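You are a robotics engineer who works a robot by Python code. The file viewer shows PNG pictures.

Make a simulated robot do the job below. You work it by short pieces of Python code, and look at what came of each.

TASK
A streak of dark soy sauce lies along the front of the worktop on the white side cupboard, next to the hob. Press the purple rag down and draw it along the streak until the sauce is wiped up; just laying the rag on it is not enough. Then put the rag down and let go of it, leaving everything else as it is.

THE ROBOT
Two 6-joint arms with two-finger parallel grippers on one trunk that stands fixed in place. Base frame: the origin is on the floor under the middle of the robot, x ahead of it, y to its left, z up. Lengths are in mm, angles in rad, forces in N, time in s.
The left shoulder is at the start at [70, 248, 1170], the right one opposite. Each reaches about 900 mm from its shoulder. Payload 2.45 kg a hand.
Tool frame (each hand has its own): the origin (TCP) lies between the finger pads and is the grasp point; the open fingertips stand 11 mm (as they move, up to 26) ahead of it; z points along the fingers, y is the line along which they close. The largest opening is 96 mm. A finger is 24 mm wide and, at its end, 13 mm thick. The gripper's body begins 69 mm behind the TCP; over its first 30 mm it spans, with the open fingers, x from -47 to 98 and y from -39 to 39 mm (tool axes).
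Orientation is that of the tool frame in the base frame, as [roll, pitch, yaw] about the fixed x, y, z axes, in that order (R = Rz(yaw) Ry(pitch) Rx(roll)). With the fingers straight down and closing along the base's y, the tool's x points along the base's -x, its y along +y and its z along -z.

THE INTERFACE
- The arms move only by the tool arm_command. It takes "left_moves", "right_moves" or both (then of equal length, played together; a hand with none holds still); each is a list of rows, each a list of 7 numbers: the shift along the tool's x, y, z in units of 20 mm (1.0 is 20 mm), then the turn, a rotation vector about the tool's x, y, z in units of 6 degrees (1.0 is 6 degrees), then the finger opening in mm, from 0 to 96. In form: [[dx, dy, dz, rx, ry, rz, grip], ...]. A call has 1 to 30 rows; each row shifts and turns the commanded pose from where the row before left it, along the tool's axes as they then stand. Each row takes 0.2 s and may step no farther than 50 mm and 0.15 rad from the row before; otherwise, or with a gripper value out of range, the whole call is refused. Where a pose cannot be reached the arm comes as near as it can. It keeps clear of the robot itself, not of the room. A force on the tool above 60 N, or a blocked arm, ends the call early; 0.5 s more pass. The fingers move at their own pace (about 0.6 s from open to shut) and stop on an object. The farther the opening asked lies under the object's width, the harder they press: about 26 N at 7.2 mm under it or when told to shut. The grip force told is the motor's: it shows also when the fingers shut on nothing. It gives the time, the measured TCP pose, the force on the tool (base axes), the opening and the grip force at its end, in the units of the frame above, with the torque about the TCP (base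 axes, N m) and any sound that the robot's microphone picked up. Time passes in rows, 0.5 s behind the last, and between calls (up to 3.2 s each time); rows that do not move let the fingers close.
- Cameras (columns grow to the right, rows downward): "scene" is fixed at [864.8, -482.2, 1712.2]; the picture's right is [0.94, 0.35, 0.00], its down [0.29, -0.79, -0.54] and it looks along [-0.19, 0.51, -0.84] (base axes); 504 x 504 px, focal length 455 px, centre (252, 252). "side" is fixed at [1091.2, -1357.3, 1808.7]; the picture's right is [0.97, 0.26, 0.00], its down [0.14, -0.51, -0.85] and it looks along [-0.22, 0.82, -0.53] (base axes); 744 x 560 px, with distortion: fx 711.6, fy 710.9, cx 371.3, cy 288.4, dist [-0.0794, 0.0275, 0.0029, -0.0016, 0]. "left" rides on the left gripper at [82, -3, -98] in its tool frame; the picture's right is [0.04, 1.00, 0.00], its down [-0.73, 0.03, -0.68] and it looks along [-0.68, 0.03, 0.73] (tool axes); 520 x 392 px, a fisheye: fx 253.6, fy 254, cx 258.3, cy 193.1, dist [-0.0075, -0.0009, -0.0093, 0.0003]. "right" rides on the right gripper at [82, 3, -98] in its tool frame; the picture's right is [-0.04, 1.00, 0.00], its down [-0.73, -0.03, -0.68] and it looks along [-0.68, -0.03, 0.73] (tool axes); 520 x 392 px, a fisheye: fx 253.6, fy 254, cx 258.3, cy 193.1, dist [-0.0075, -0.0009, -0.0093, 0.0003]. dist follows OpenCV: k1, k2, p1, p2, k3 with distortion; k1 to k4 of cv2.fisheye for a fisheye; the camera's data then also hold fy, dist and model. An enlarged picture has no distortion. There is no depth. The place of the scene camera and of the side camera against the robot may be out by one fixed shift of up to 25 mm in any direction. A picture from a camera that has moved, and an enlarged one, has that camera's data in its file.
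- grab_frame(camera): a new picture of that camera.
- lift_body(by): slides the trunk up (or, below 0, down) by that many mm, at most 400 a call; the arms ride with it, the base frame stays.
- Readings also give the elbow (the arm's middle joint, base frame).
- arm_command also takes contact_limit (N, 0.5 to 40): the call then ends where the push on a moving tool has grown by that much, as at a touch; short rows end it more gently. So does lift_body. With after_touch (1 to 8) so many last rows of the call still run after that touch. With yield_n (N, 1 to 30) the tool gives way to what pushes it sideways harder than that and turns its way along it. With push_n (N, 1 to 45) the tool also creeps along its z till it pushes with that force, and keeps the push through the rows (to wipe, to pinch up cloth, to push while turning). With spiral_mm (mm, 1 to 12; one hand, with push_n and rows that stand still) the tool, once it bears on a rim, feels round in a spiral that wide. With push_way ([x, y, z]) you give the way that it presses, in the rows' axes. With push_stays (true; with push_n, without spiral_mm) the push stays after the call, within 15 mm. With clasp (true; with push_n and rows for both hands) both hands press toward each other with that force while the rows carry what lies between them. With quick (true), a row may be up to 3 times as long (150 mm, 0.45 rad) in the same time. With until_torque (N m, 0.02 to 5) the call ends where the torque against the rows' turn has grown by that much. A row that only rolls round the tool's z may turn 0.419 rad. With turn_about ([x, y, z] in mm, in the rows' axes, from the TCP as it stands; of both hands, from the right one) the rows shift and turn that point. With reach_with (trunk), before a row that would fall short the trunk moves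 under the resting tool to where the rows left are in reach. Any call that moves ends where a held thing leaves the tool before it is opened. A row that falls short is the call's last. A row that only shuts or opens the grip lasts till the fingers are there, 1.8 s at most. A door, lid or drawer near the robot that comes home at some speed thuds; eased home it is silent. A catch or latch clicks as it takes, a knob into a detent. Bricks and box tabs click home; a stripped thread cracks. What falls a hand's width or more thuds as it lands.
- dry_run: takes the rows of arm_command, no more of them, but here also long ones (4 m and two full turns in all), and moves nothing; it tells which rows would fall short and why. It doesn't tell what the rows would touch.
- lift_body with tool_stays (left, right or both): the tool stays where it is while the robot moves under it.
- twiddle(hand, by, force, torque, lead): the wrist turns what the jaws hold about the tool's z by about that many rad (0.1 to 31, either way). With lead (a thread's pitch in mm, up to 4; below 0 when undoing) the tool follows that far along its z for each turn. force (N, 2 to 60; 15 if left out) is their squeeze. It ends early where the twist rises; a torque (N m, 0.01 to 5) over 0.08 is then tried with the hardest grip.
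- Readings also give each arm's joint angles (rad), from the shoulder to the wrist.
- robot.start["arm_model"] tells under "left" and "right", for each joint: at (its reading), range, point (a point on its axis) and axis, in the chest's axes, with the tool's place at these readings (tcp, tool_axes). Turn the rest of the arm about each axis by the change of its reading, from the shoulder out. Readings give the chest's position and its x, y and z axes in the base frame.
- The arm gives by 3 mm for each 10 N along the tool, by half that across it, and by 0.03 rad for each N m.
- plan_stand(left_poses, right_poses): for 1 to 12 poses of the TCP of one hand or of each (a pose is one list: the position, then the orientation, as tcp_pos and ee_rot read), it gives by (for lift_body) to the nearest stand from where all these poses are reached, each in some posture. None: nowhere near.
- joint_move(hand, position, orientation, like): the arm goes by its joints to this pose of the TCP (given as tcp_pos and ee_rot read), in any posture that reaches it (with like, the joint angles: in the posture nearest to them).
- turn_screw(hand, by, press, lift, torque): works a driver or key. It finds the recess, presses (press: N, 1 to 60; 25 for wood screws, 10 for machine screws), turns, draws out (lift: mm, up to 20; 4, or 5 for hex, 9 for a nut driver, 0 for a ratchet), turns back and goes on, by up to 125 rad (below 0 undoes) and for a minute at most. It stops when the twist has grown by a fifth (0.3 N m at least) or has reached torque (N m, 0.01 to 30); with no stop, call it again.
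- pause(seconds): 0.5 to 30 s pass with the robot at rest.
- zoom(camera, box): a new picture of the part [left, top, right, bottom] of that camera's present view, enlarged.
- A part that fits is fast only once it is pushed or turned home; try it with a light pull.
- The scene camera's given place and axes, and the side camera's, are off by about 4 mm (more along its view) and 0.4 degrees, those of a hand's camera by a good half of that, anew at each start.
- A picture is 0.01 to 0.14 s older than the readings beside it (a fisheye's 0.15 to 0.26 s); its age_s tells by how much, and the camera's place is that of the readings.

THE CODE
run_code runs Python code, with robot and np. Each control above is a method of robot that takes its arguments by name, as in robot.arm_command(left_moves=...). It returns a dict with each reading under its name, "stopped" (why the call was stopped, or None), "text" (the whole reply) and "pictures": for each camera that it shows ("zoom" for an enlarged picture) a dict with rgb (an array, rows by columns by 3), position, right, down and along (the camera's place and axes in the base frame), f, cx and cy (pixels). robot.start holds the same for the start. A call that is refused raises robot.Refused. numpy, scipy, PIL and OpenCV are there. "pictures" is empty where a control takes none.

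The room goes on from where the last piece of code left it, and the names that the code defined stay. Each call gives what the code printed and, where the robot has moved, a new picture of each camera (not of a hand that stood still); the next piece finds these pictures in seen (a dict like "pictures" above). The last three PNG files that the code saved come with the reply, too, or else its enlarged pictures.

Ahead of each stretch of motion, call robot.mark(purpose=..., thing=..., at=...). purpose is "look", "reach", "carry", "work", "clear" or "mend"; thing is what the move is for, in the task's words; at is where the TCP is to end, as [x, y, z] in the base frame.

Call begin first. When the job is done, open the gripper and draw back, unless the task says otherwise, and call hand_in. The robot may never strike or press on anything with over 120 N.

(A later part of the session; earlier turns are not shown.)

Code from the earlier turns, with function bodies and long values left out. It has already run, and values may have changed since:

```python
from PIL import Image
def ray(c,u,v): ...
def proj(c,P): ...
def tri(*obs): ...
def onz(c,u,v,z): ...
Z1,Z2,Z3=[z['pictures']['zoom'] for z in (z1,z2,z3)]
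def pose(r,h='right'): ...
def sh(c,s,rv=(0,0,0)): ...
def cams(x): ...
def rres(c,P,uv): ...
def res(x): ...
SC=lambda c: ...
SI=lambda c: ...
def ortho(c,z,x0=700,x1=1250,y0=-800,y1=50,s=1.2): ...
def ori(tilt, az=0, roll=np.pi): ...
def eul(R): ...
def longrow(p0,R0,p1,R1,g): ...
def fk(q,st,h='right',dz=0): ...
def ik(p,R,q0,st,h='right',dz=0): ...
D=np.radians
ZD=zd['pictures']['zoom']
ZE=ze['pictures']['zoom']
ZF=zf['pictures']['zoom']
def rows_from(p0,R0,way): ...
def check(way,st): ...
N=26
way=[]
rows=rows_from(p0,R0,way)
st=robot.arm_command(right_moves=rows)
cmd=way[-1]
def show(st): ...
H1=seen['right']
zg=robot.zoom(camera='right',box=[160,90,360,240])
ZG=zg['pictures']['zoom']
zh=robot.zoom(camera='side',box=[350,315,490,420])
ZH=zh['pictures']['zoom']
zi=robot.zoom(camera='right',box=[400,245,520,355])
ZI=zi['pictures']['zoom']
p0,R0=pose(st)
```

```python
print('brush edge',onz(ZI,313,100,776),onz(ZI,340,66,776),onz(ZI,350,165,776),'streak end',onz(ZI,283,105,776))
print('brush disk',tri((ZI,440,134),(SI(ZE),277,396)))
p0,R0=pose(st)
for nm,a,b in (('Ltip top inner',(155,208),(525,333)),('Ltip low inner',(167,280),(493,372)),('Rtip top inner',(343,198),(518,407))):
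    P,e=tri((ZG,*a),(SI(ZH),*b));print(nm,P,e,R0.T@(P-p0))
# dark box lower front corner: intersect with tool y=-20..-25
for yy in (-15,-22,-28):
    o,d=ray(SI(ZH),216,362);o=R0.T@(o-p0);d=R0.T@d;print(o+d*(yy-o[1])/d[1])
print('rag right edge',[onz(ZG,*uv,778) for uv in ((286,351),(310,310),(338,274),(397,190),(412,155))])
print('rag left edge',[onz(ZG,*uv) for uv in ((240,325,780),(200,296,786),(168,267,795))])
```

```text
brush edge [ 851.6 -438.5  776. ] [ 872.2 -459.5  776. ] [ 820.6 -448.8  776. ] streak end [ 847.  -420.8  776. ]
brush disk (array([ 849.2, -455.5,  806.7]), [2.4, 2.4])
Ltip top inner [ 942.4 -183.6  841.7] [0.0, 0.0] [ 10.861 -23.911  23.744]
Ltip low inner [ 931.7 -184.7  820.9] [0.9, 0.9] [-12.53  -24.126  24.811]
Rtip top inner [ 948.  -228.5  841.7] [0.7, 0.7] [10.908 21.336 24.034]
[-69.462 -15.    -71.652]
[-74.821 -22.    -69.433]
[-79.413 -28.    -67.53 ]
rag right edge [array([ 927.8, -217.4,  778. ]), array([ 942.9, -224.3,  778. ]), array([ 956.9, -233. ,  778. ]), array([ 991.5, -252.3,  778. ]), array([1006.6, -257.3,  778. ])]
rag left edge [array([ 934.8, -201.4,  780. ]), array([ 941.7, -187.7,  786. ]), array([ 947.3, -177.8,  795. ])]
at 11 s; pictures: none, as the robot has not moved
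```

```python
p0,R0=pose(st)
way=[((930,-207,838),ori(D(62.5),D(7),np.pi),42),((939,-205,832),ori(D(64.3),D(7),np.pi),42),((945,-203,824),ori(D(65),D(7),np.pi),42)]
Rg=ori(D(65),D(7),np.pi)
way+=[((946,-203,z),Rg,42) for z in (816,810,806,803.5,801.5,800,798.5,797,795.5,794,792.5)]
check(way[:4],st)
robot.mark(purpose='reach',thing='purple rag',at=[946,-203,799])
st=robot.arm_command(right_moves=rows_from(p0,R0,way),contact_limit=5)
show(st)
zh=robot.zoom(camera='side',box=[370,335,510,440])
zg=robot.zoom(camera='right',box=[160,70,360,240])
```

```text
[ 930 -207  838] [ 1.859 -0.028  0.     0.499  0.321 -0.284  2.795] 0.0
[ 939 -205  832] [ 1.783 -0.03   0.     0.37   0.294 -0.303  2.825] 0.0
[ 945 -203  824] [ 1.681 -0.032  0.     0.182  0.23  -0.372  2.892] 1.4
[ 946 -203  816] [ 1.669 -0.032  0.     0.182  0.237 -0.359  2.884] 2.2
time: 14.9
right_tcp_pos: [948.4, -203.4, 800.9]
right_ee_rot: [-3.131, -1.138, 0.117]
right_contact_force: [0.0, -0.4, 3.0]
right_moment: [0.01, -0.04, -0.02]
right_opening: 41.4
right_grasp_force: 0.0
right_joint angles: [1.669, -0.03, 0.0, 0.22, 0.297, -0.321, 2.824]
right_elbow: [445.1, -237.0, 896.1]
right joints allow a turn about the tool's z of: [0.175, -5.76]
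trunk travel left (down, up): [-376.0, 464.0]
chest position: [3.3, 0.9, 891.4]
chest axes: [[1.0, 0.0, -0.0043], [0.0, 1.0, -0.0004], [0.0043, 0.0004, 1.0]]
stopped in row 13 (right hand): the force on the tool changed by as much as was asked; the commanded pose now lies on the row's line, as far along as the tool got
at 15 s; pictures: scene, right, side, 093_zoom.png, 094_zoom.png
```

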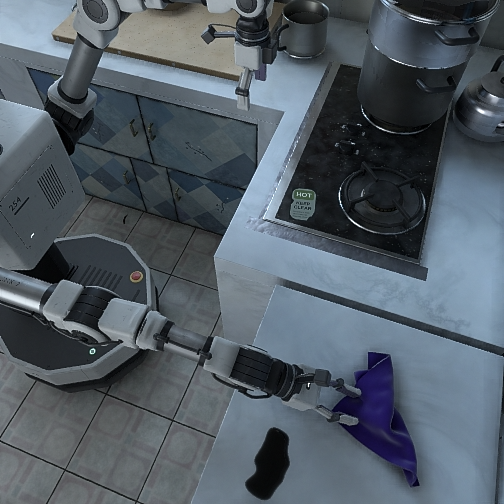

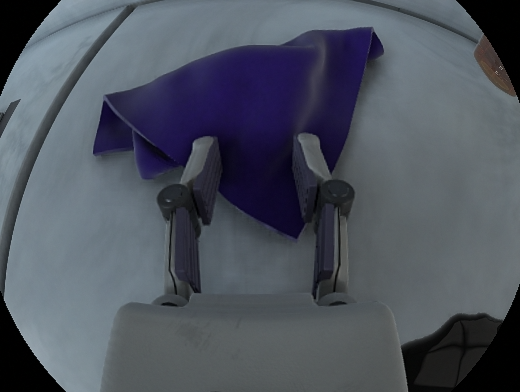

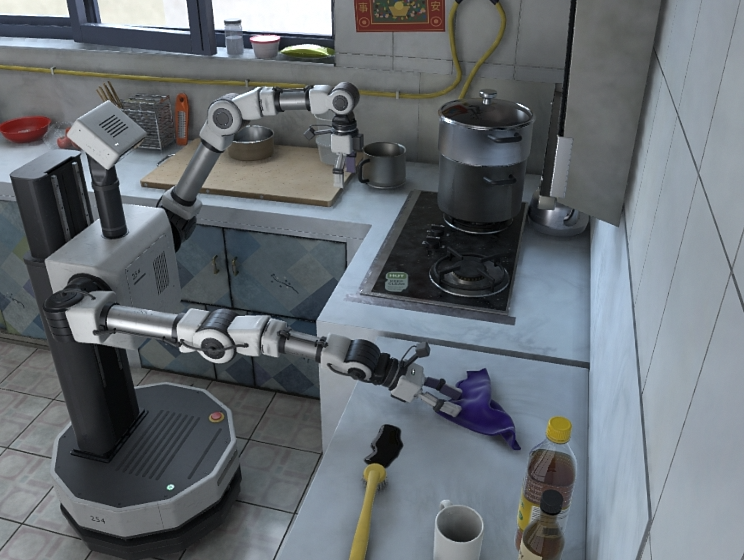

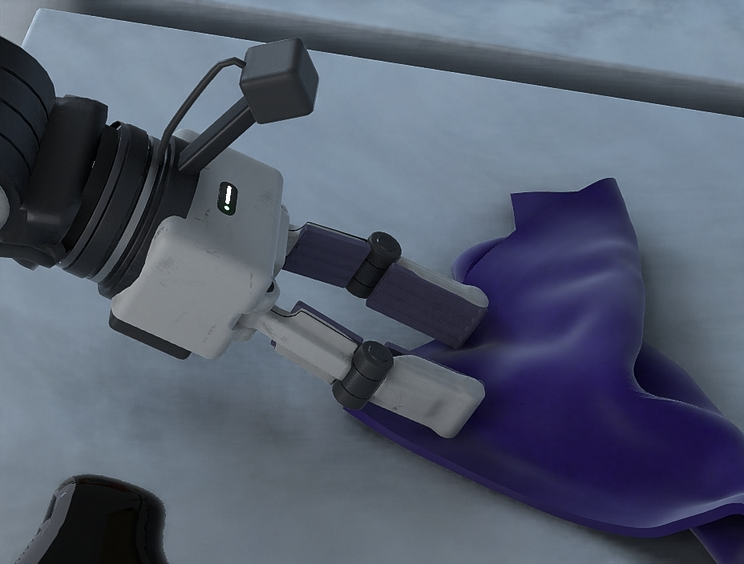

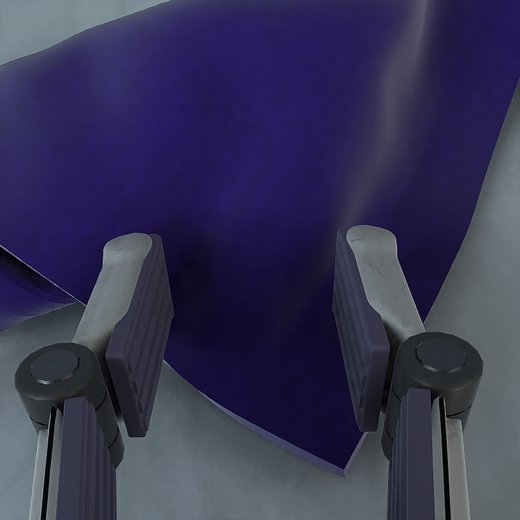

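```python
p0,R0=pose(st)
robot.mark(purpose='reach',thing='purple rag',at=[948,-203,800])
down=[float(v) for v in R0.T@np.array([0,0,-1.])]
st=robot.arm_command(right_moves=[[0,0,0,0,0,0,42],[0,0,0,0,0,0,0],[0,0,0,0,0,0,0]],push_n=6,push_way=down)
show(st)
zh=robot.zoom(camera='side',box=[370,335,510,440])
zg=robot.zoom(camera='right',box=[160,70,360,240])
```

```text
time: 16.5
right_tcp_pos: [948.8, -203.4, 800.2]
right_ee_rot: [3.138, -1.139, 0.127]
right_contact_force: [0.2, 0.2, 5.5]
right_mean force: [0.22, 0.26, 5.34]
right_moment: [0.05, -0.12, -0.03]
right_opening: 7.6
right_grasp_force: 16.1
right_joint angles: [1.677, -0.03, 0.0, 0.244, 0.3, -0.305, 2.815]
right_elbow: [447.0, -239.4, 899.1]
right joints allow a turn about the tool's z of: [0.175, -5.76]
trunk travel left (down, up): [-376.0, 464.0]
chest position: [2.8, 1.1, 891.5]
chest axes: [[1.0, 0.0001, -0.0038], [-0.0001, 1.0, -0.0006], [0.0038, 0.0006, 1.0]]
at 17 s; pictures: scene, right, side, 097_zoom.png, 098_zoom.png
```

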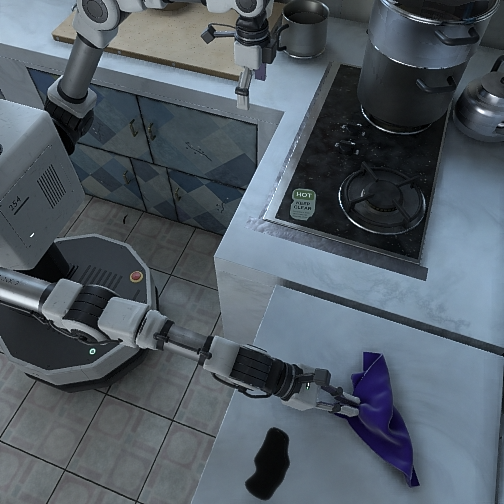

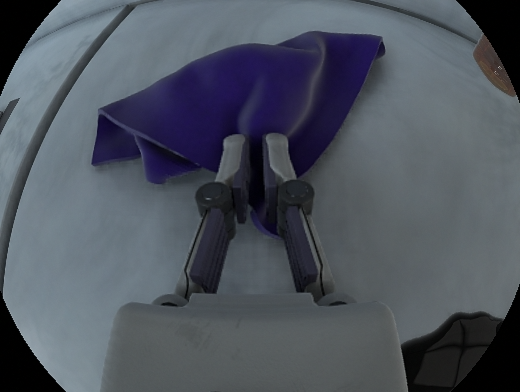

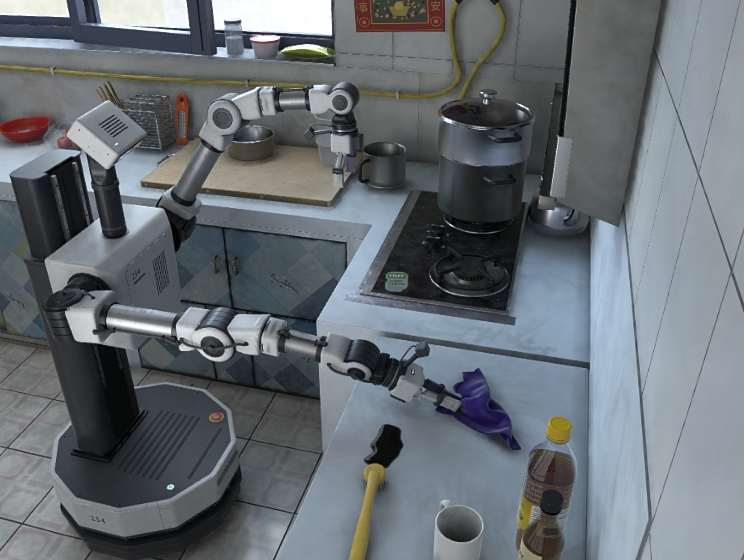

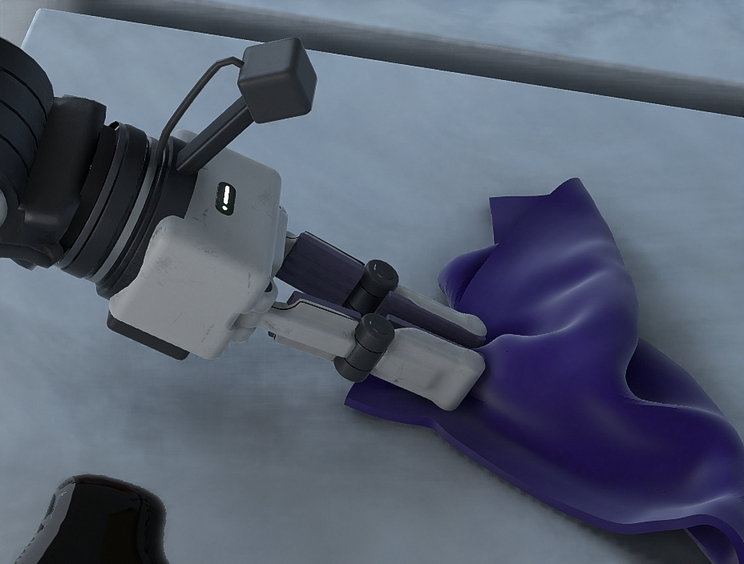

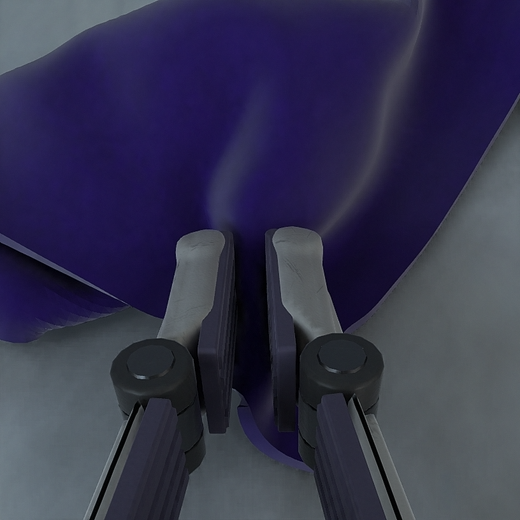

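```python
TIP=np.array([-12,0,25.])
def tcp_at(c,R): return np.array(c,float)-R@TIP
p0,R0=pose(st);c0=p0+R0@TIP;print(c0)
Rw=ori(D(42),D(7),np.pi)
N=12;way=[]
c1=np.array([828,-255,790.])
for i in range(1,N+1):
    s=i/N;e=0.5*s+0.5*(3*s*s-2*s**3)
    R=ori(D(65+(42-65)*min(1,e*1.5)),D(7),np.pi)
    c=c0+(c1-c0)*e+[0,0,16*np.sin(np.pi*s)**0.7 if i<N else 0]
    way.append((tcp_at(c,R),R,0))
check(way,st)
print()
check([(tcp_at((x,y,779),Rw),Rw,0) for x,y in ((828,-255),(828,-410),(868,-410),(868,-260))],st)
rows=rows_from(p0,R0,way)
print(robot.dry_run(right_moves=rows+rows_from(way[-1][0],Rw,[(tcp_at((x,y,779),Rw),Rw,0) for x,y in ((828,-255),(828,-410),(872,-415),(872,-260))]))['text'])
```

```text
[ 966.352 -201.249  778.839]
[ 942. -206.  808.] [ 1.664 -0.027  0.     0.182  0.228 -0.386  2.89 ] 1.8
[ 934. -210.  813.] [ 1.608 -0.023  0.     0.015  0.17  -0.54   2.948] 0.0
[ 924. -214.  817.] [ 1.574 -0.018  0.    -0.105  0.142 -0.674  2.975] 0.0
[ 912. -219.  821.] [ 1.558 -0.012  0.    -0.185  0.127 -0.794  2.989] 0.0
[ 900. -224.  824.] [ 1.551 -0.005  0.    -0.243  0.116 -0.906  2.997] 0.0
[ 887. -229.  826.] [ 1.55   0.001  0.    -0.286  0.108 -1.01   3.001] 0.0
[ 874. -235.  827.] [ 1.553  0.007  0.    -0.318  0.101 -1.106  3.003] 0.0
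[ 861. -240.  828.] [ 1.531  0.015  0.    -0.388  0.099 -1.192  3.004] 0.0
[ 848. -245.  827.] [ 1.478  0.023  0.    -0.509  0.104 -1.261  3.003] 0.0
[ 837. -249.  825.] [ 1.436  0.031  0.    -0.602  0.109 -1.312  3.003] 0.0
[ 827. -253.  822.] [ 1.402  0.038  0.    -0.673  0.114 -1.35   3.002] 0.0
[ 820. -256.  817.] [ 1.371  0.043  0.    -0.726  0.119 -1.372  3.001] 0.0

[ 820. -256.  806.] [ 2.174  0.047  0.     1.098  0.25  -0.362  2.77 ] 0.0
[ 820. -411.  806.] [ 2.11   0.311  0.     0.913  0.277 -0.518  2.501] 0.0
[ 860. -411.  806.] [ 1.892  0.274  0.     0.467  0.276 -0.75   2.592] 0.0
[ 860. -261.  806.] [ 2.026  0.049  0.     0.781  0.189 -0.528  2.839] 0.0
every row is in reach
at 17 s; pictures: scene, side
```

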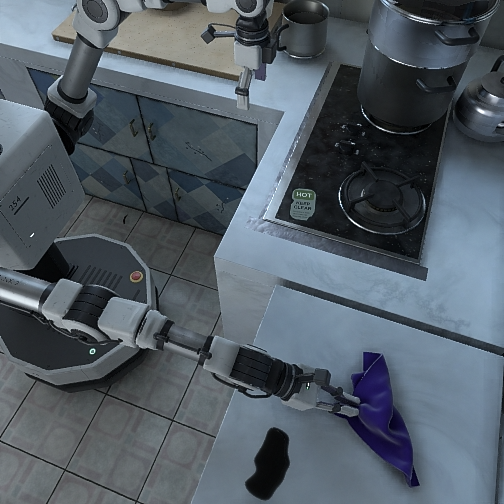

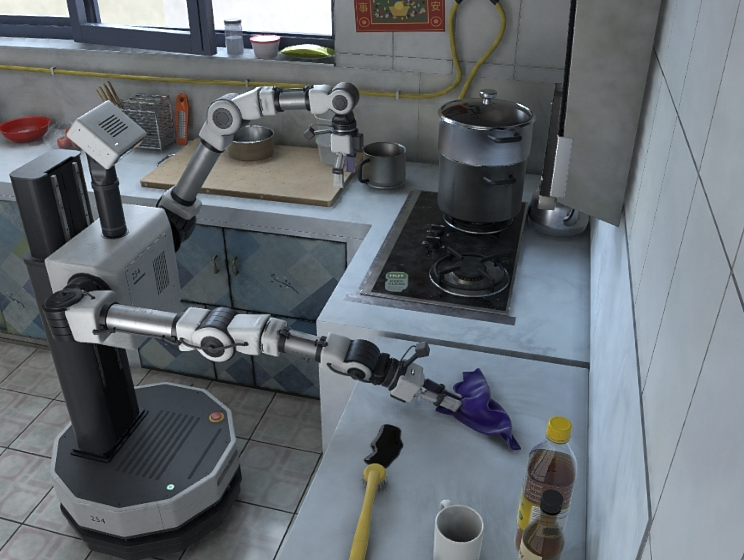

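```python
way=[];c1=np.array([828,-252,784.])
for i in range(1,N+1):
    s=i/N;e=0.5*s+0.5*(3*s*s-2*s**3)
    R=ori(D(65+(42-65)*min(1,e*1.3)),D(7),np.pi)
    c=c0+(c1-c0)*e+[0,0,12*np.sin(np.pi*s)**0.7 if i<N else 0]
    way.append((tcp_at(c,R),R,0))
robot.mark(purpose='carry',thing='purple rag',at=[float(v) for v in way[-1][0]])
st=robot.arm_command(right_moves=rows_from(p0,R0,way))
show(st)
zh=robot.zoom(camera='side',box=[320,350,500,500])
zg=robot.zoom(camera='scene',box=[230,340,400,504])
```

```text
time: 19.9
right_tcp_pos: [819.0, -254.8, 808.0]
right_ee_rot: [-3.138, -0.731, 0.117]
right_contact_force: [0.2, 0.6, 1.5]
right_moment: [0.02, -0.01, -0.01]
right_opening: 7.6
right_grasp_force: 16.2
right_joint angles: [2.201, 0.045, 0.0, 1.138, 0.258, -0.346, 2.766]
right_elbow: [392.8, -262.6, 1087.0]
right joints allow a turn about the tool's z of: [0.175, -5.76]
trunk travel left (down, up): [-376.0, 464.0]
chest position: [3.2, 0.8, 891.4]
chest axes: [[1.0, 0.0, -0.0042], [0.0, 1.0, -0.0002], [0.0042, 0.0002, 1.0]]
at 20 s; pictures: scene, right, side, 103_zoom.png, 104_zoom.png
```

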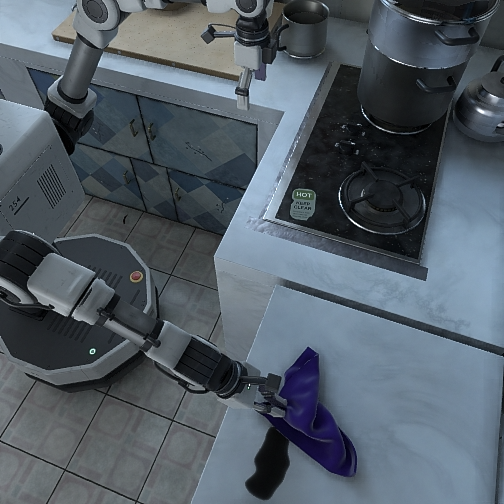

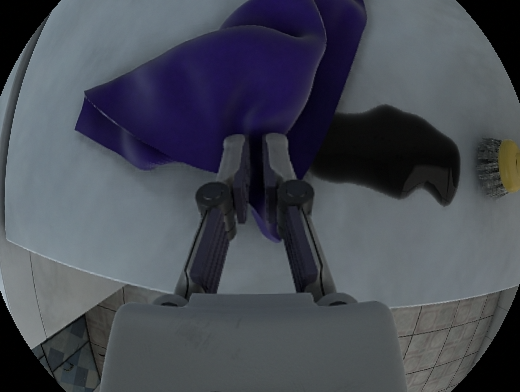

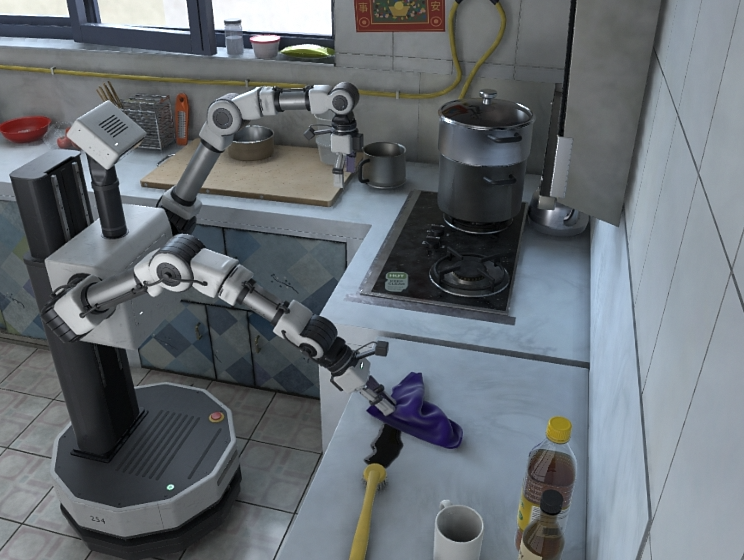

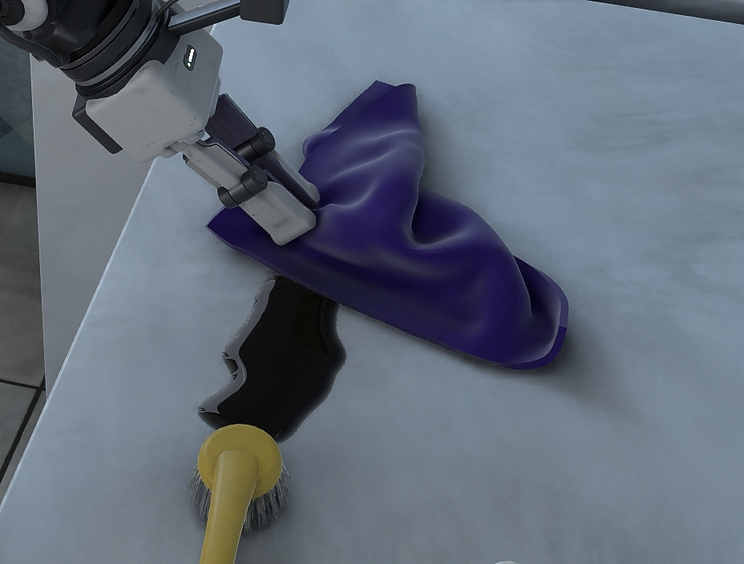

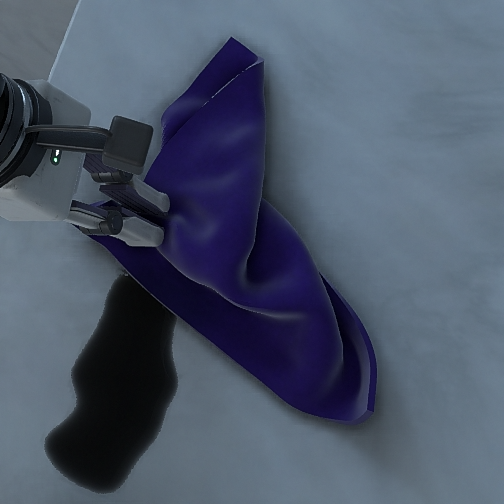

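```python
def wipe(st,cs,push=8,step=11,lead=1):
    p0,R0=pose(st);c=(p0+R0@TIP)[:2];rows=[[0,0,0,0,0,0,0]]*lead
    for t in cs:
        d=np.array(t,float)-c;n=max(1,int(np.ceil(np.linalg.norm(d)/step)))
        rows=rows+[[float(v) for v in Rw.T@np.r_[d/n,0]/20]+[0,0,0,0]]*n;c=np.array(t,float)
    assert len(rows)<=30,len(rows)
    robot.mark(purpose='work',thing='streak of soy sauce',at=[float(v) for v in tcp_at((*c,779),Rw)])
    r=robot.arm_command(right_moves=rows,push_n=push,push_way=[float(v) for v in Rw.T@np.array([0,0,-1.])])
    show(r);p,R=pose(r);print('contact',p+R@TIP);return r
st=wipe(st,[(830,-390)],lead=2)
zh=robot.zoom(camera='side',box=[320,380,500,530])
zg=robot.zoom(camera='scene',box=[230,380,370,504])
```

```text
time: 23.4
right_tcp_pos: [821.7, -391.2, 805.1]
right_ee_rot: [-3.133, -0.732, 0.119]
right_contact_force: [-0.5, 3.0, 7.1]
right_moment: [0.13, -0.1, 0.07]
right_opening: 7.6
right_grasp_force: 16.3
right_joint angles: [2.142, 0.283, 0.0, 0.981, 0.286, -0.476, 2.517]
right_elbow: [391.2, -353.4, 1059.3]
right joints allow a turn about the tool's z of: [0.349, -5.411]
trunk travel left (down, up): [-376.0, 464.0]
chest position: [2.5, 0.7, 890.4]
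chest axes: [[1.0, 0.0001, -0.0033], [-0.0001, 1.0, -0.0003], [0.0033, 0.0003, 1.0]]
contact [ 829.402 -390.063  778.484]
at 23 s; pictures: scene, right, side, 107_zoom.png, 108_zoom.png
```

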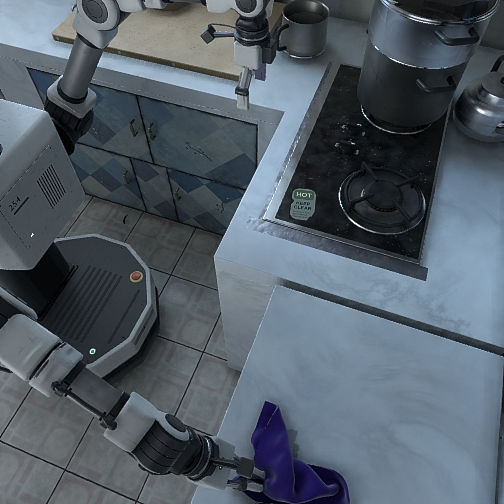

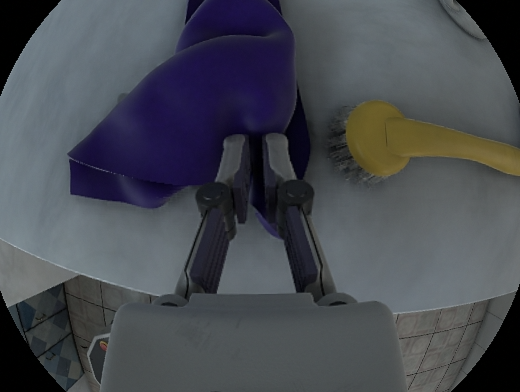

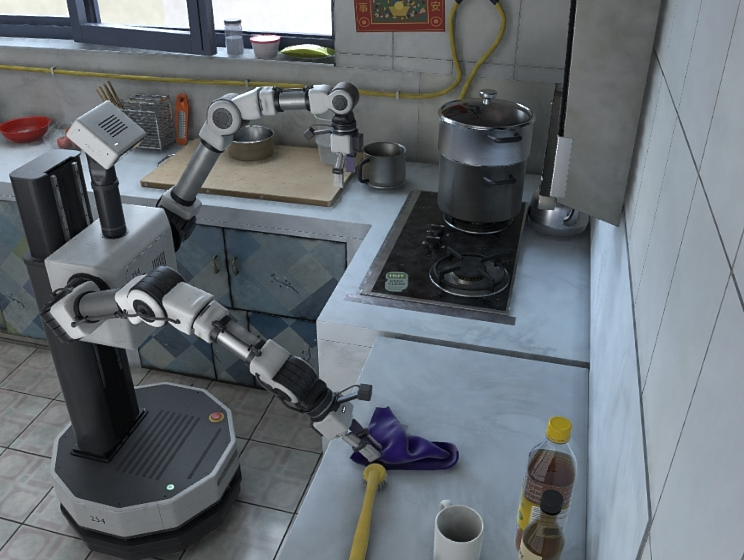

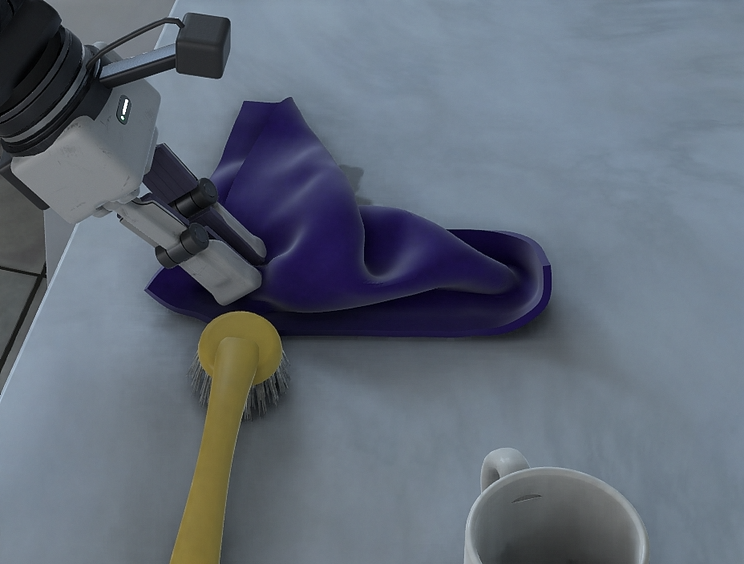

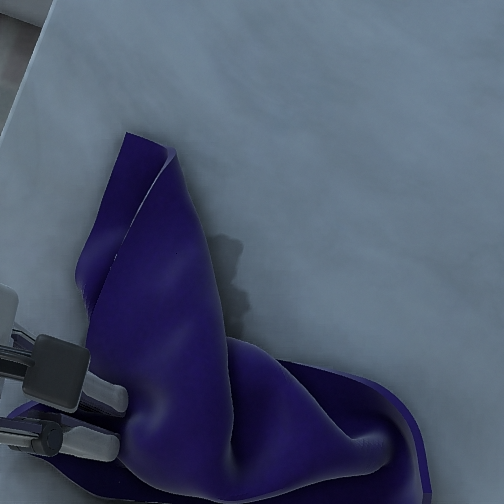

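```python
Zs=SC(zg['pictures']['zoom'])
print([onz(Zs,*uv,776) for uv in ((220,236),(243,245),(248,300),(243,335))])
zi=robot.zoom(camera='right',box=[250,80,400,250]);ZI=zi['pictures']['zoom']
H=seen['right']
print('rag edge',[onz(H,*uv,778) for uv in ((311,145),(304,100),(296,60),(278,238))])
print('bristles',[onz(H,*uv,776) for uv in ((328,145),(333,120),(338,175))])
```

```text
[array([ 864.2, -281.4,  776. ]), array([ 877.1, -281.5,  776. ]), array([ 887.6, -306.9,  776. ]), array([ 890., -324.,  776.])]
rag edge [array([ 847.9, -419.5,  778. ]), array([ 877.2, -413.2,  778. ]), array([ 906.5, -406.5,  778. ]), array([ 788.6, -404.3,  778. ])]
bristles [array([ 849.6, -430.8,  776. ]), array([ 866.7, -433.3,  776. ]), array([ 831.2, -438.8,  776. ])]
at 23 s; pictures: 110_zoom.png
```

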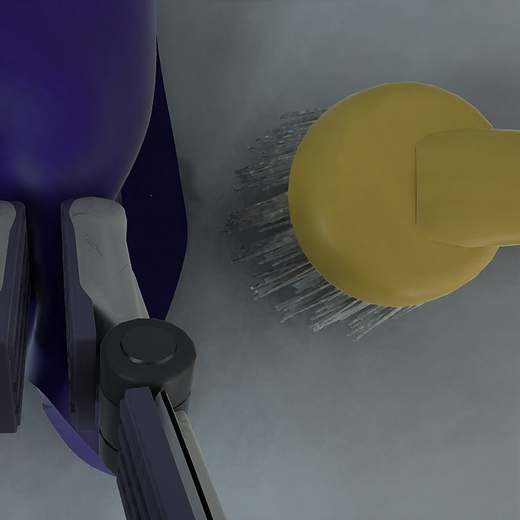

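```python
st=wipe(st,[(835,-399),(862,-399),(869,-388),(870,-245)],lead=1)
zh=robot.zoom(camera='side',box=[330,370,490,510])
zg=robot.zoom(camera='scene',box=[220,380,360,504])
zi=robot.zoom(camera='right',box=[270,90,490,290])
```

```text
time: 28.0
right_tcp_pos: [862.6, -247.5, 805.5]
right_ee_rot: [-3.14, -0.733, 0.118]
right_contact_force: [-0.9, -3.1, 8.0]
right_moment: [-0.05, -0.09, -0.04]
right_opening: 7.3
right_grasp_force: 15.8
right_joint angles: [2.044, 0.026, 0.0, 0.81, 0.178, -0.508, 2.871]
right_elbow: [418.8, -257.4, 1035.2]
right joints allow a turn about the tool's z of: [0.175, -5.76]
trunk travel left (down, up): [-376.0, 464.0]
chest position: [2.7, 0.7, 890.4]
chest axes: [[1.0, -0.0001, -0.0035], [0.0001, 1.0, -0.0003], [0.0035, 0.0003, 1.0]]
contact [ 870.35  -246.541  778.892]
at 28 s; pictures: scene, right, side, 112_zoom.png, 113_zoom.png, 114_zoom.png
```

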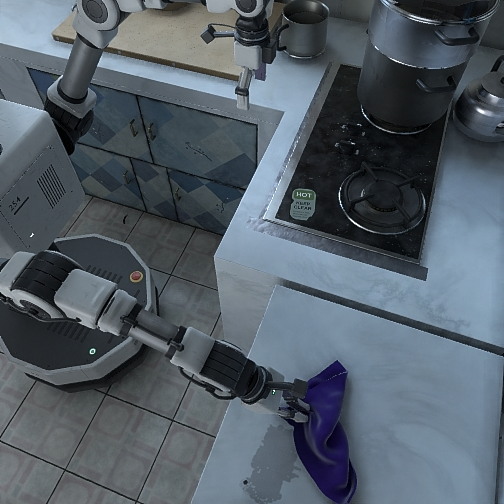

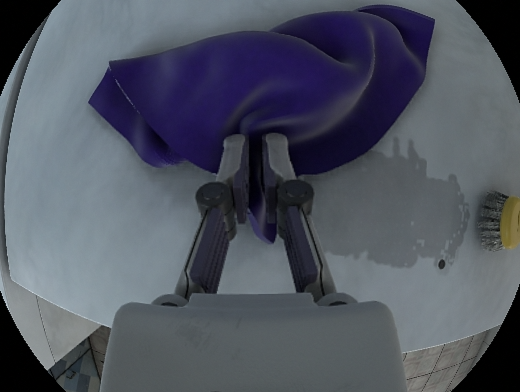

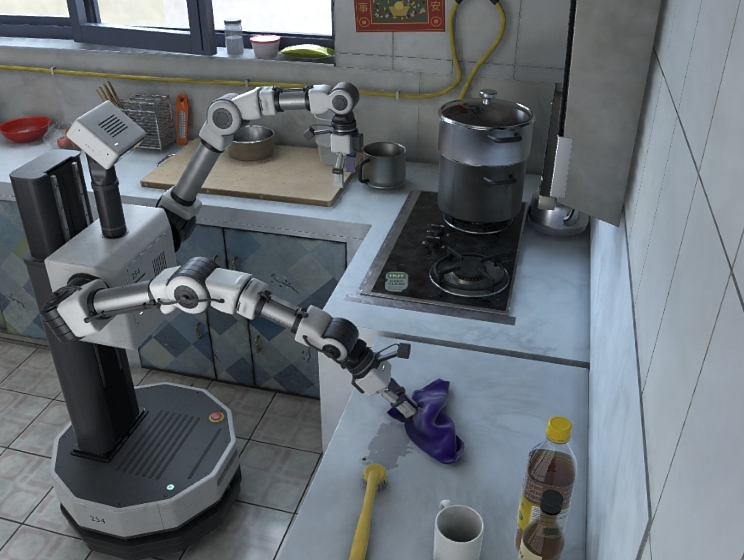

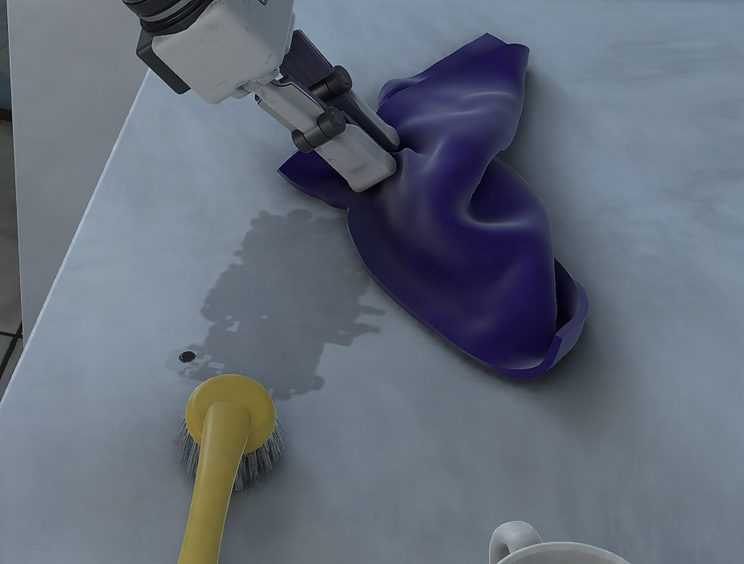

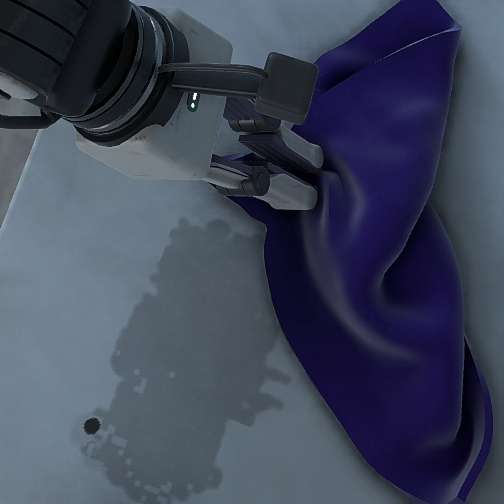

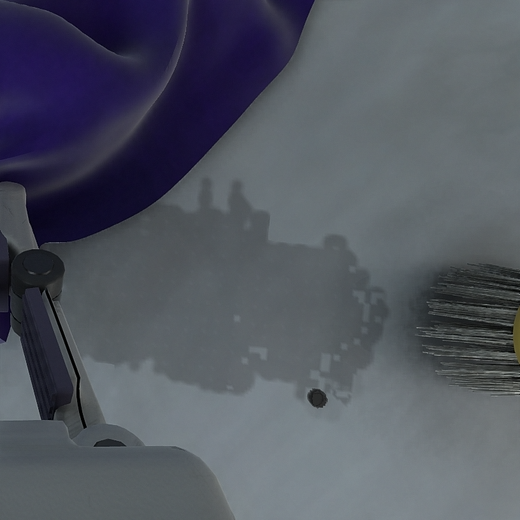

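```python
def maps(tag=''):
    a=robot.zoom(camera='side',box=[335,390,455,490])['pictures']['zoom']
    b=robot.zoom(camera='scene',box=[225,395,335,504])['pictures']['zoom']
    ims=[]
    for c in (SI(a),SC(b)):
        c=dict(c);g=c['rgb'].astype(float);m=np.median(g)
        c['rgb']=np.clip((g-m)*2.5+150,0,255).astype(np.uint8)
        ims.append(ortho(c,776,x0=770,x1=950,y0=-470,y1=-210,s=3))
    Image.fromarray(np.vstack(ims)).save('map%s.png'%tag);return a,b
M1=maps('1')
ZI=zi['pictures']['zoom'];print(onz(ZI,317,398,776))
Image.fromarray(ortho(ZI,776,x0=770,x1=950,y0=-470,y1=-210,s=3)).save('h1.png')
```

```text
[ 813.6 -395.7  776. ]
at 28 s; pictures: map1.png, h1.png
```

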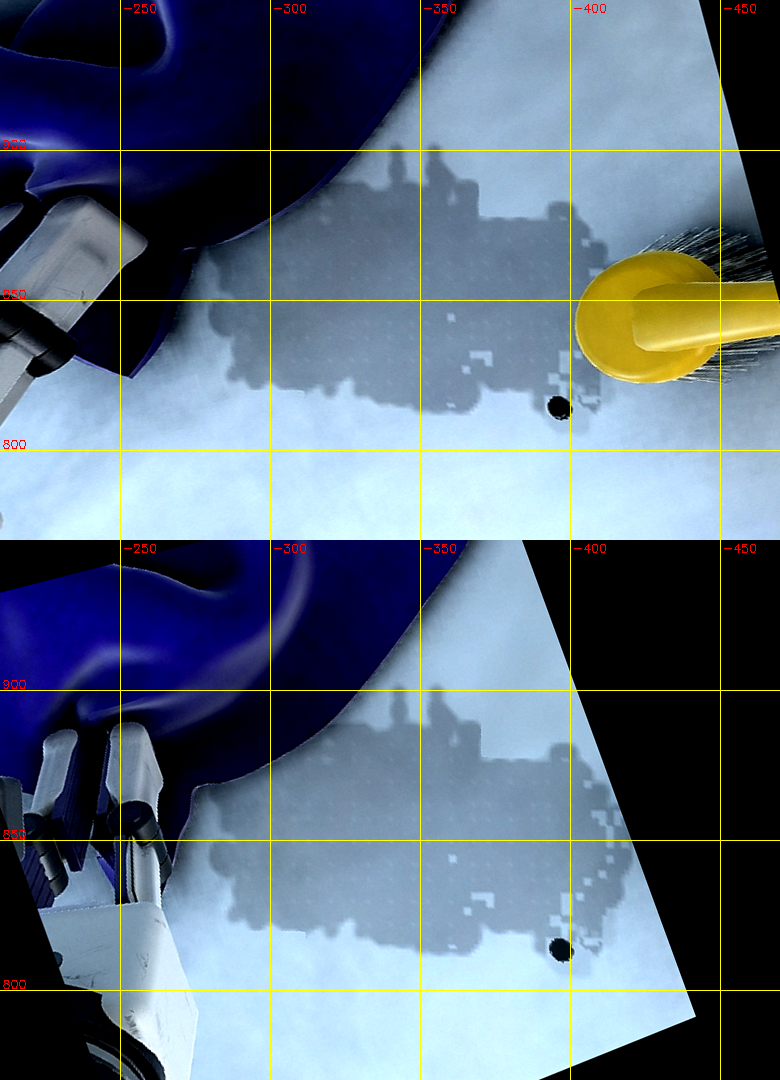

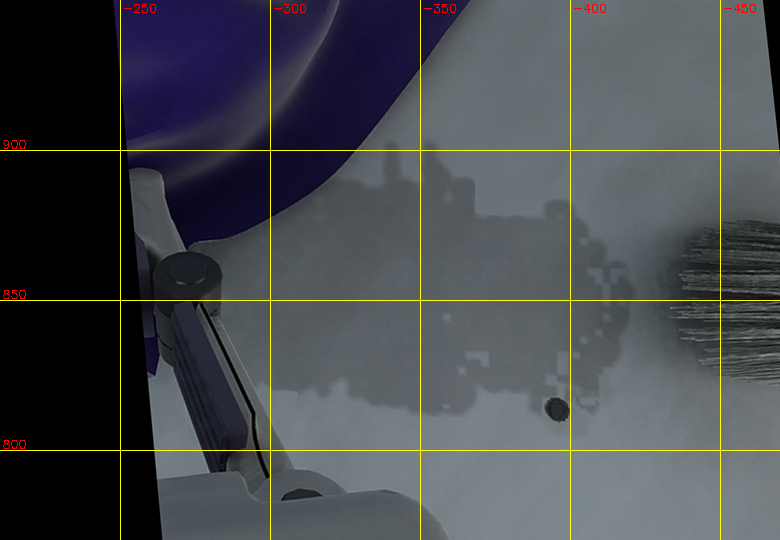

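```python
st=wipe(st,[(838,-256),(818,-275),(811,-300),(808,-388)],lead=1)
zh=robot.zoom(camera='side',box=[320,380,500,530])
zi=robot.zoom(camera='right',box=[230,50,420,260])
```

```text
time: 32.5
right_tcp_pos: [801.7, -388.5, 805.7]
right_ee_rot: [-3.135, -0.732, 0.119]
right_contact_force: [-0.6, 2.0, 7.8]
right_moment: [0.11, -0.07, 0.05]
right_opening: 7.3
right_grasp_force: 16.1
right_joint angles: [2.211, 0.297, 0.0, 1.124, 0.286, -0.4, 2.491]
right_elbow: [375.6, -357.9, 1083.6]
right joints allow a turn about the tool's z of: [0.524, -5.411]
trunk travel left (down, up): [-376.0, 464.0]
chest position: [2.4, 0.8, 890.4]
chest axes: [[1.0, 0.0001, -0.0031], [-0.0001, 1.0, -0.0003], [0.0031, 0.0003, 1.0]]
contact [ 809.408 -387.412  779.084]
at 32 s; pictures: scene, right, side, 119_zoom.png, 120_zoom.png
```

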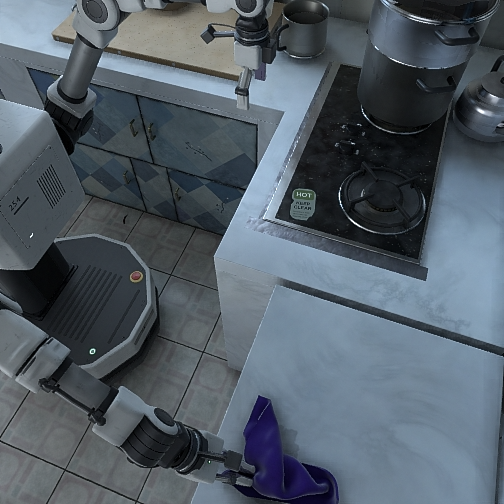

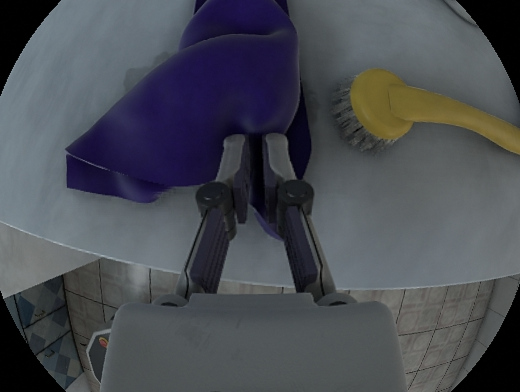

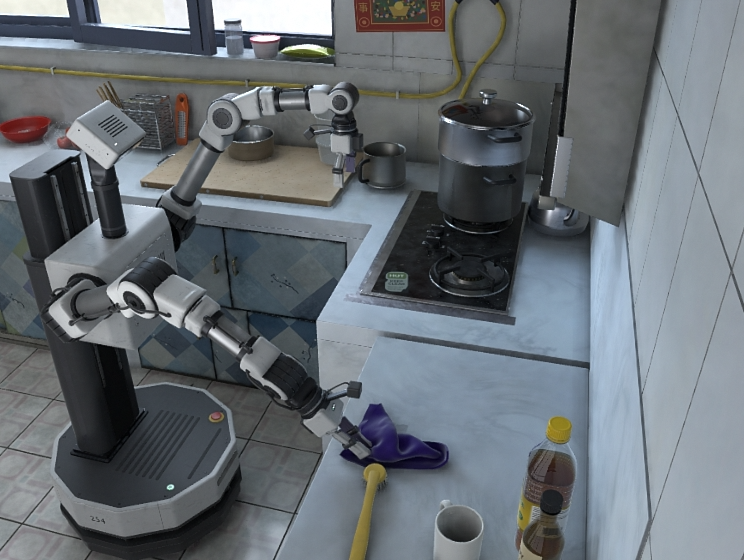

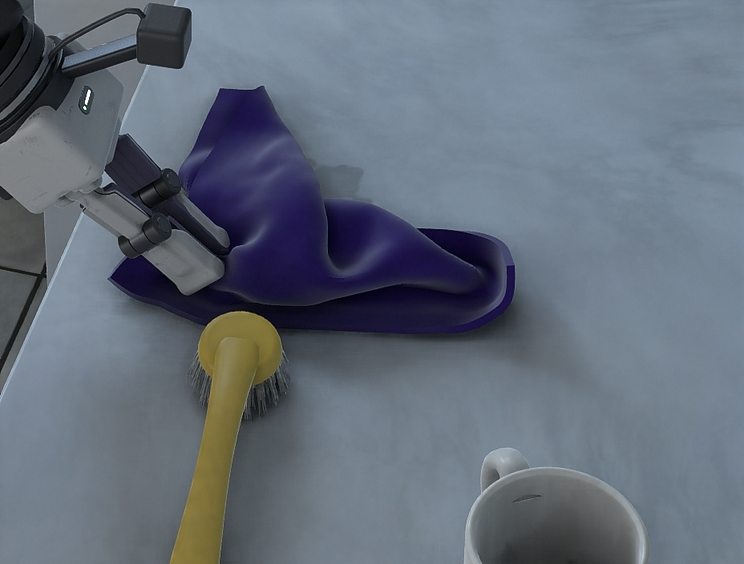

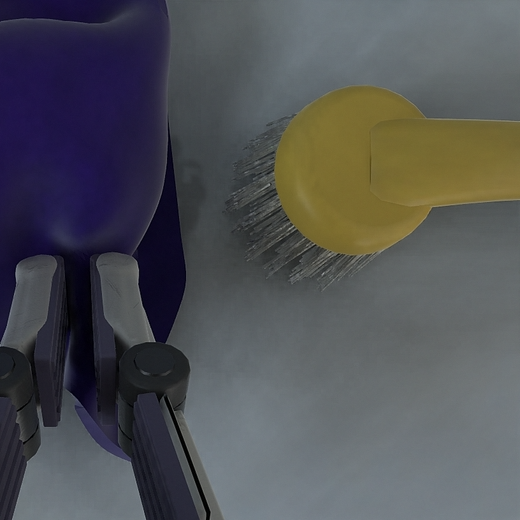

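```python
st=wipe(st,[(809,-402),(840,-399),(848,-387),(848,-225)],lead=1)
zi=robot.zoom(camera='right',box=[270,70,490,270])
M2=maps('2')
ZI=zi['pictures']['zoom']
Image.fromarray(ortho(ZI,776,x0=770,x1=950,y0=-470,y1=-210,s=3)).save('h2.png')
```

```text
time: 37.5
right_tcp_pos: [840.4, -226.7, 804.3]
right_ee_rot: [-3.141, -0.734, 0.12]
right_contact_force: [-0.5, -3.3, 7.6]
right_moment: [-0.05, -0.06, -0.06]
right_opening: 7.3
right_grasp_force: 16.3
right_joint angles: [2.133, -0.007, 0.0, 1.002, 0.202, -0.403, 2.873]
right_elbow: [405.3, -246.4, 1063.2]
right joints allow a turn about the tool's z of: [0.175, -5.76]
trunk travel left (down, up): [-376.0, 464.0]
chest position: [2.5, 0.8, 890.4]
chest axes: [[1.0, -0.0001, -0.0033], [0.0001, 1.0, -0.0004], [0.0033, 0.0004, 1.0]]
contact [ 848.178 -225.747  777.699]
at 38 s; pictures: scene, right, side, map2.png, h2.png
```

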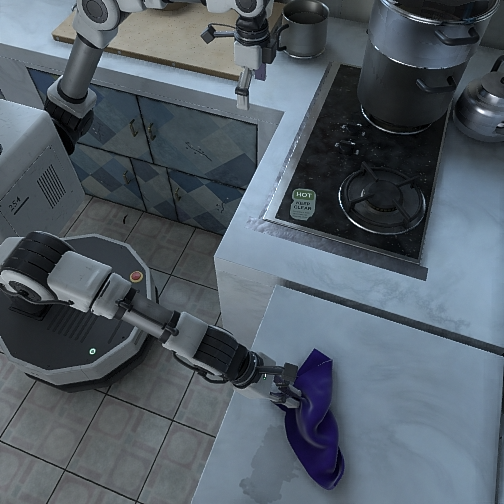

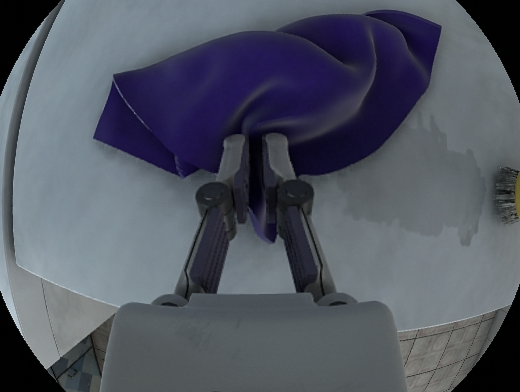

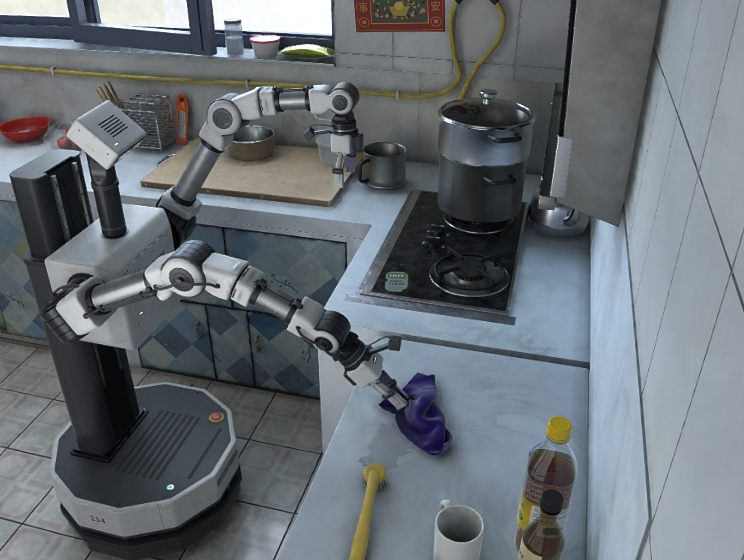

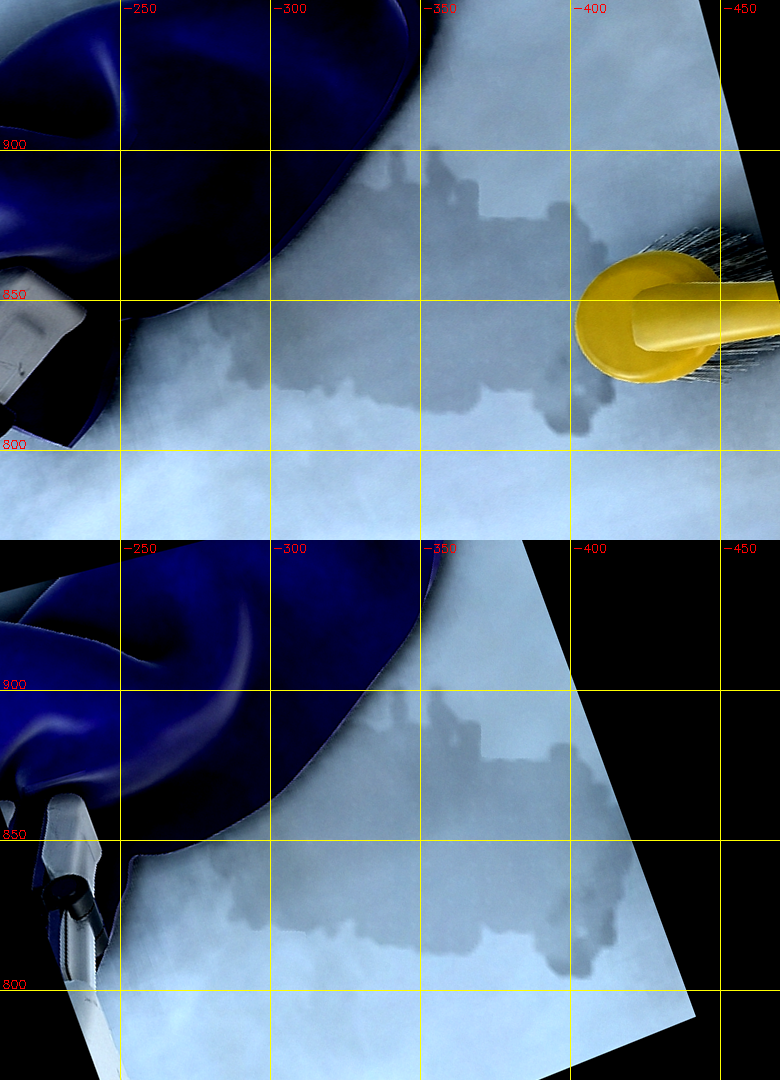

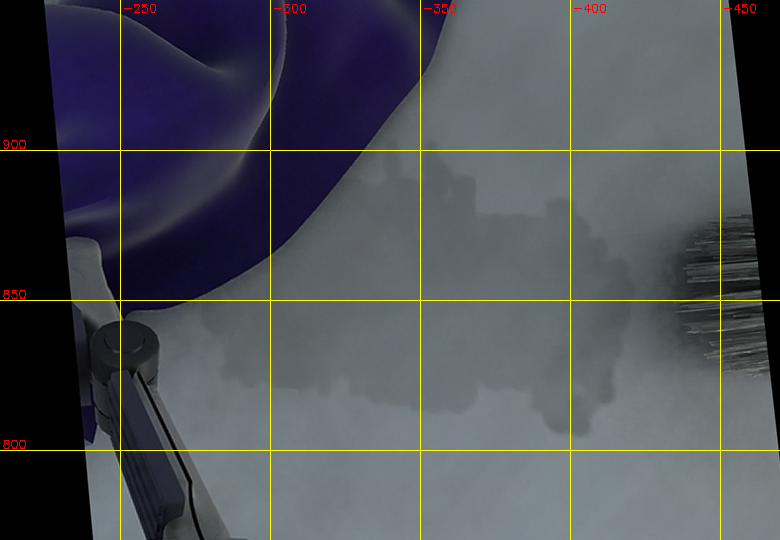

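```python
def samp(c,P):
    out=[]
    for x,y in P:
        g=np.array([[x+a,y+b,776] for a in range(-3,4) for b in range(-3,4)],float)
        uv=proj(c,g).round().astype(int);out.append(c['rgb'][uv[:,1],uv[:,0]].mean())
    return np.array(out)
PP=[(830,-330),(850,-350),(870,-375),(812,-399),(795,-350),(895,-390)]
st2=robot.pause(seconds=6)
M3=maps('3')
for M in (M1,M2,M3):
    for c in (SI(M[0]),SC(M[1])):
        v=samp(c,PP);print((v/v[4]).round(3),end=' ')
    print()
print(st2['time'])
```

```text
[0.758 0.711 0.69  0.608 1.    0.832] [0.765 0.726 0.696 0.516 1.    0.836] 
[0.862 0.836 0.801 0.818 1.    0.882] [0.865 0.821 0.789 0.836 1.    0.887] 
[0.908 0.883 0.845 0.875 1.    0.883] [0.91  0.868 0.836 0.894 1.    0.887] 
43.5
at 44 s; pictures: scene, side, map3.png
```

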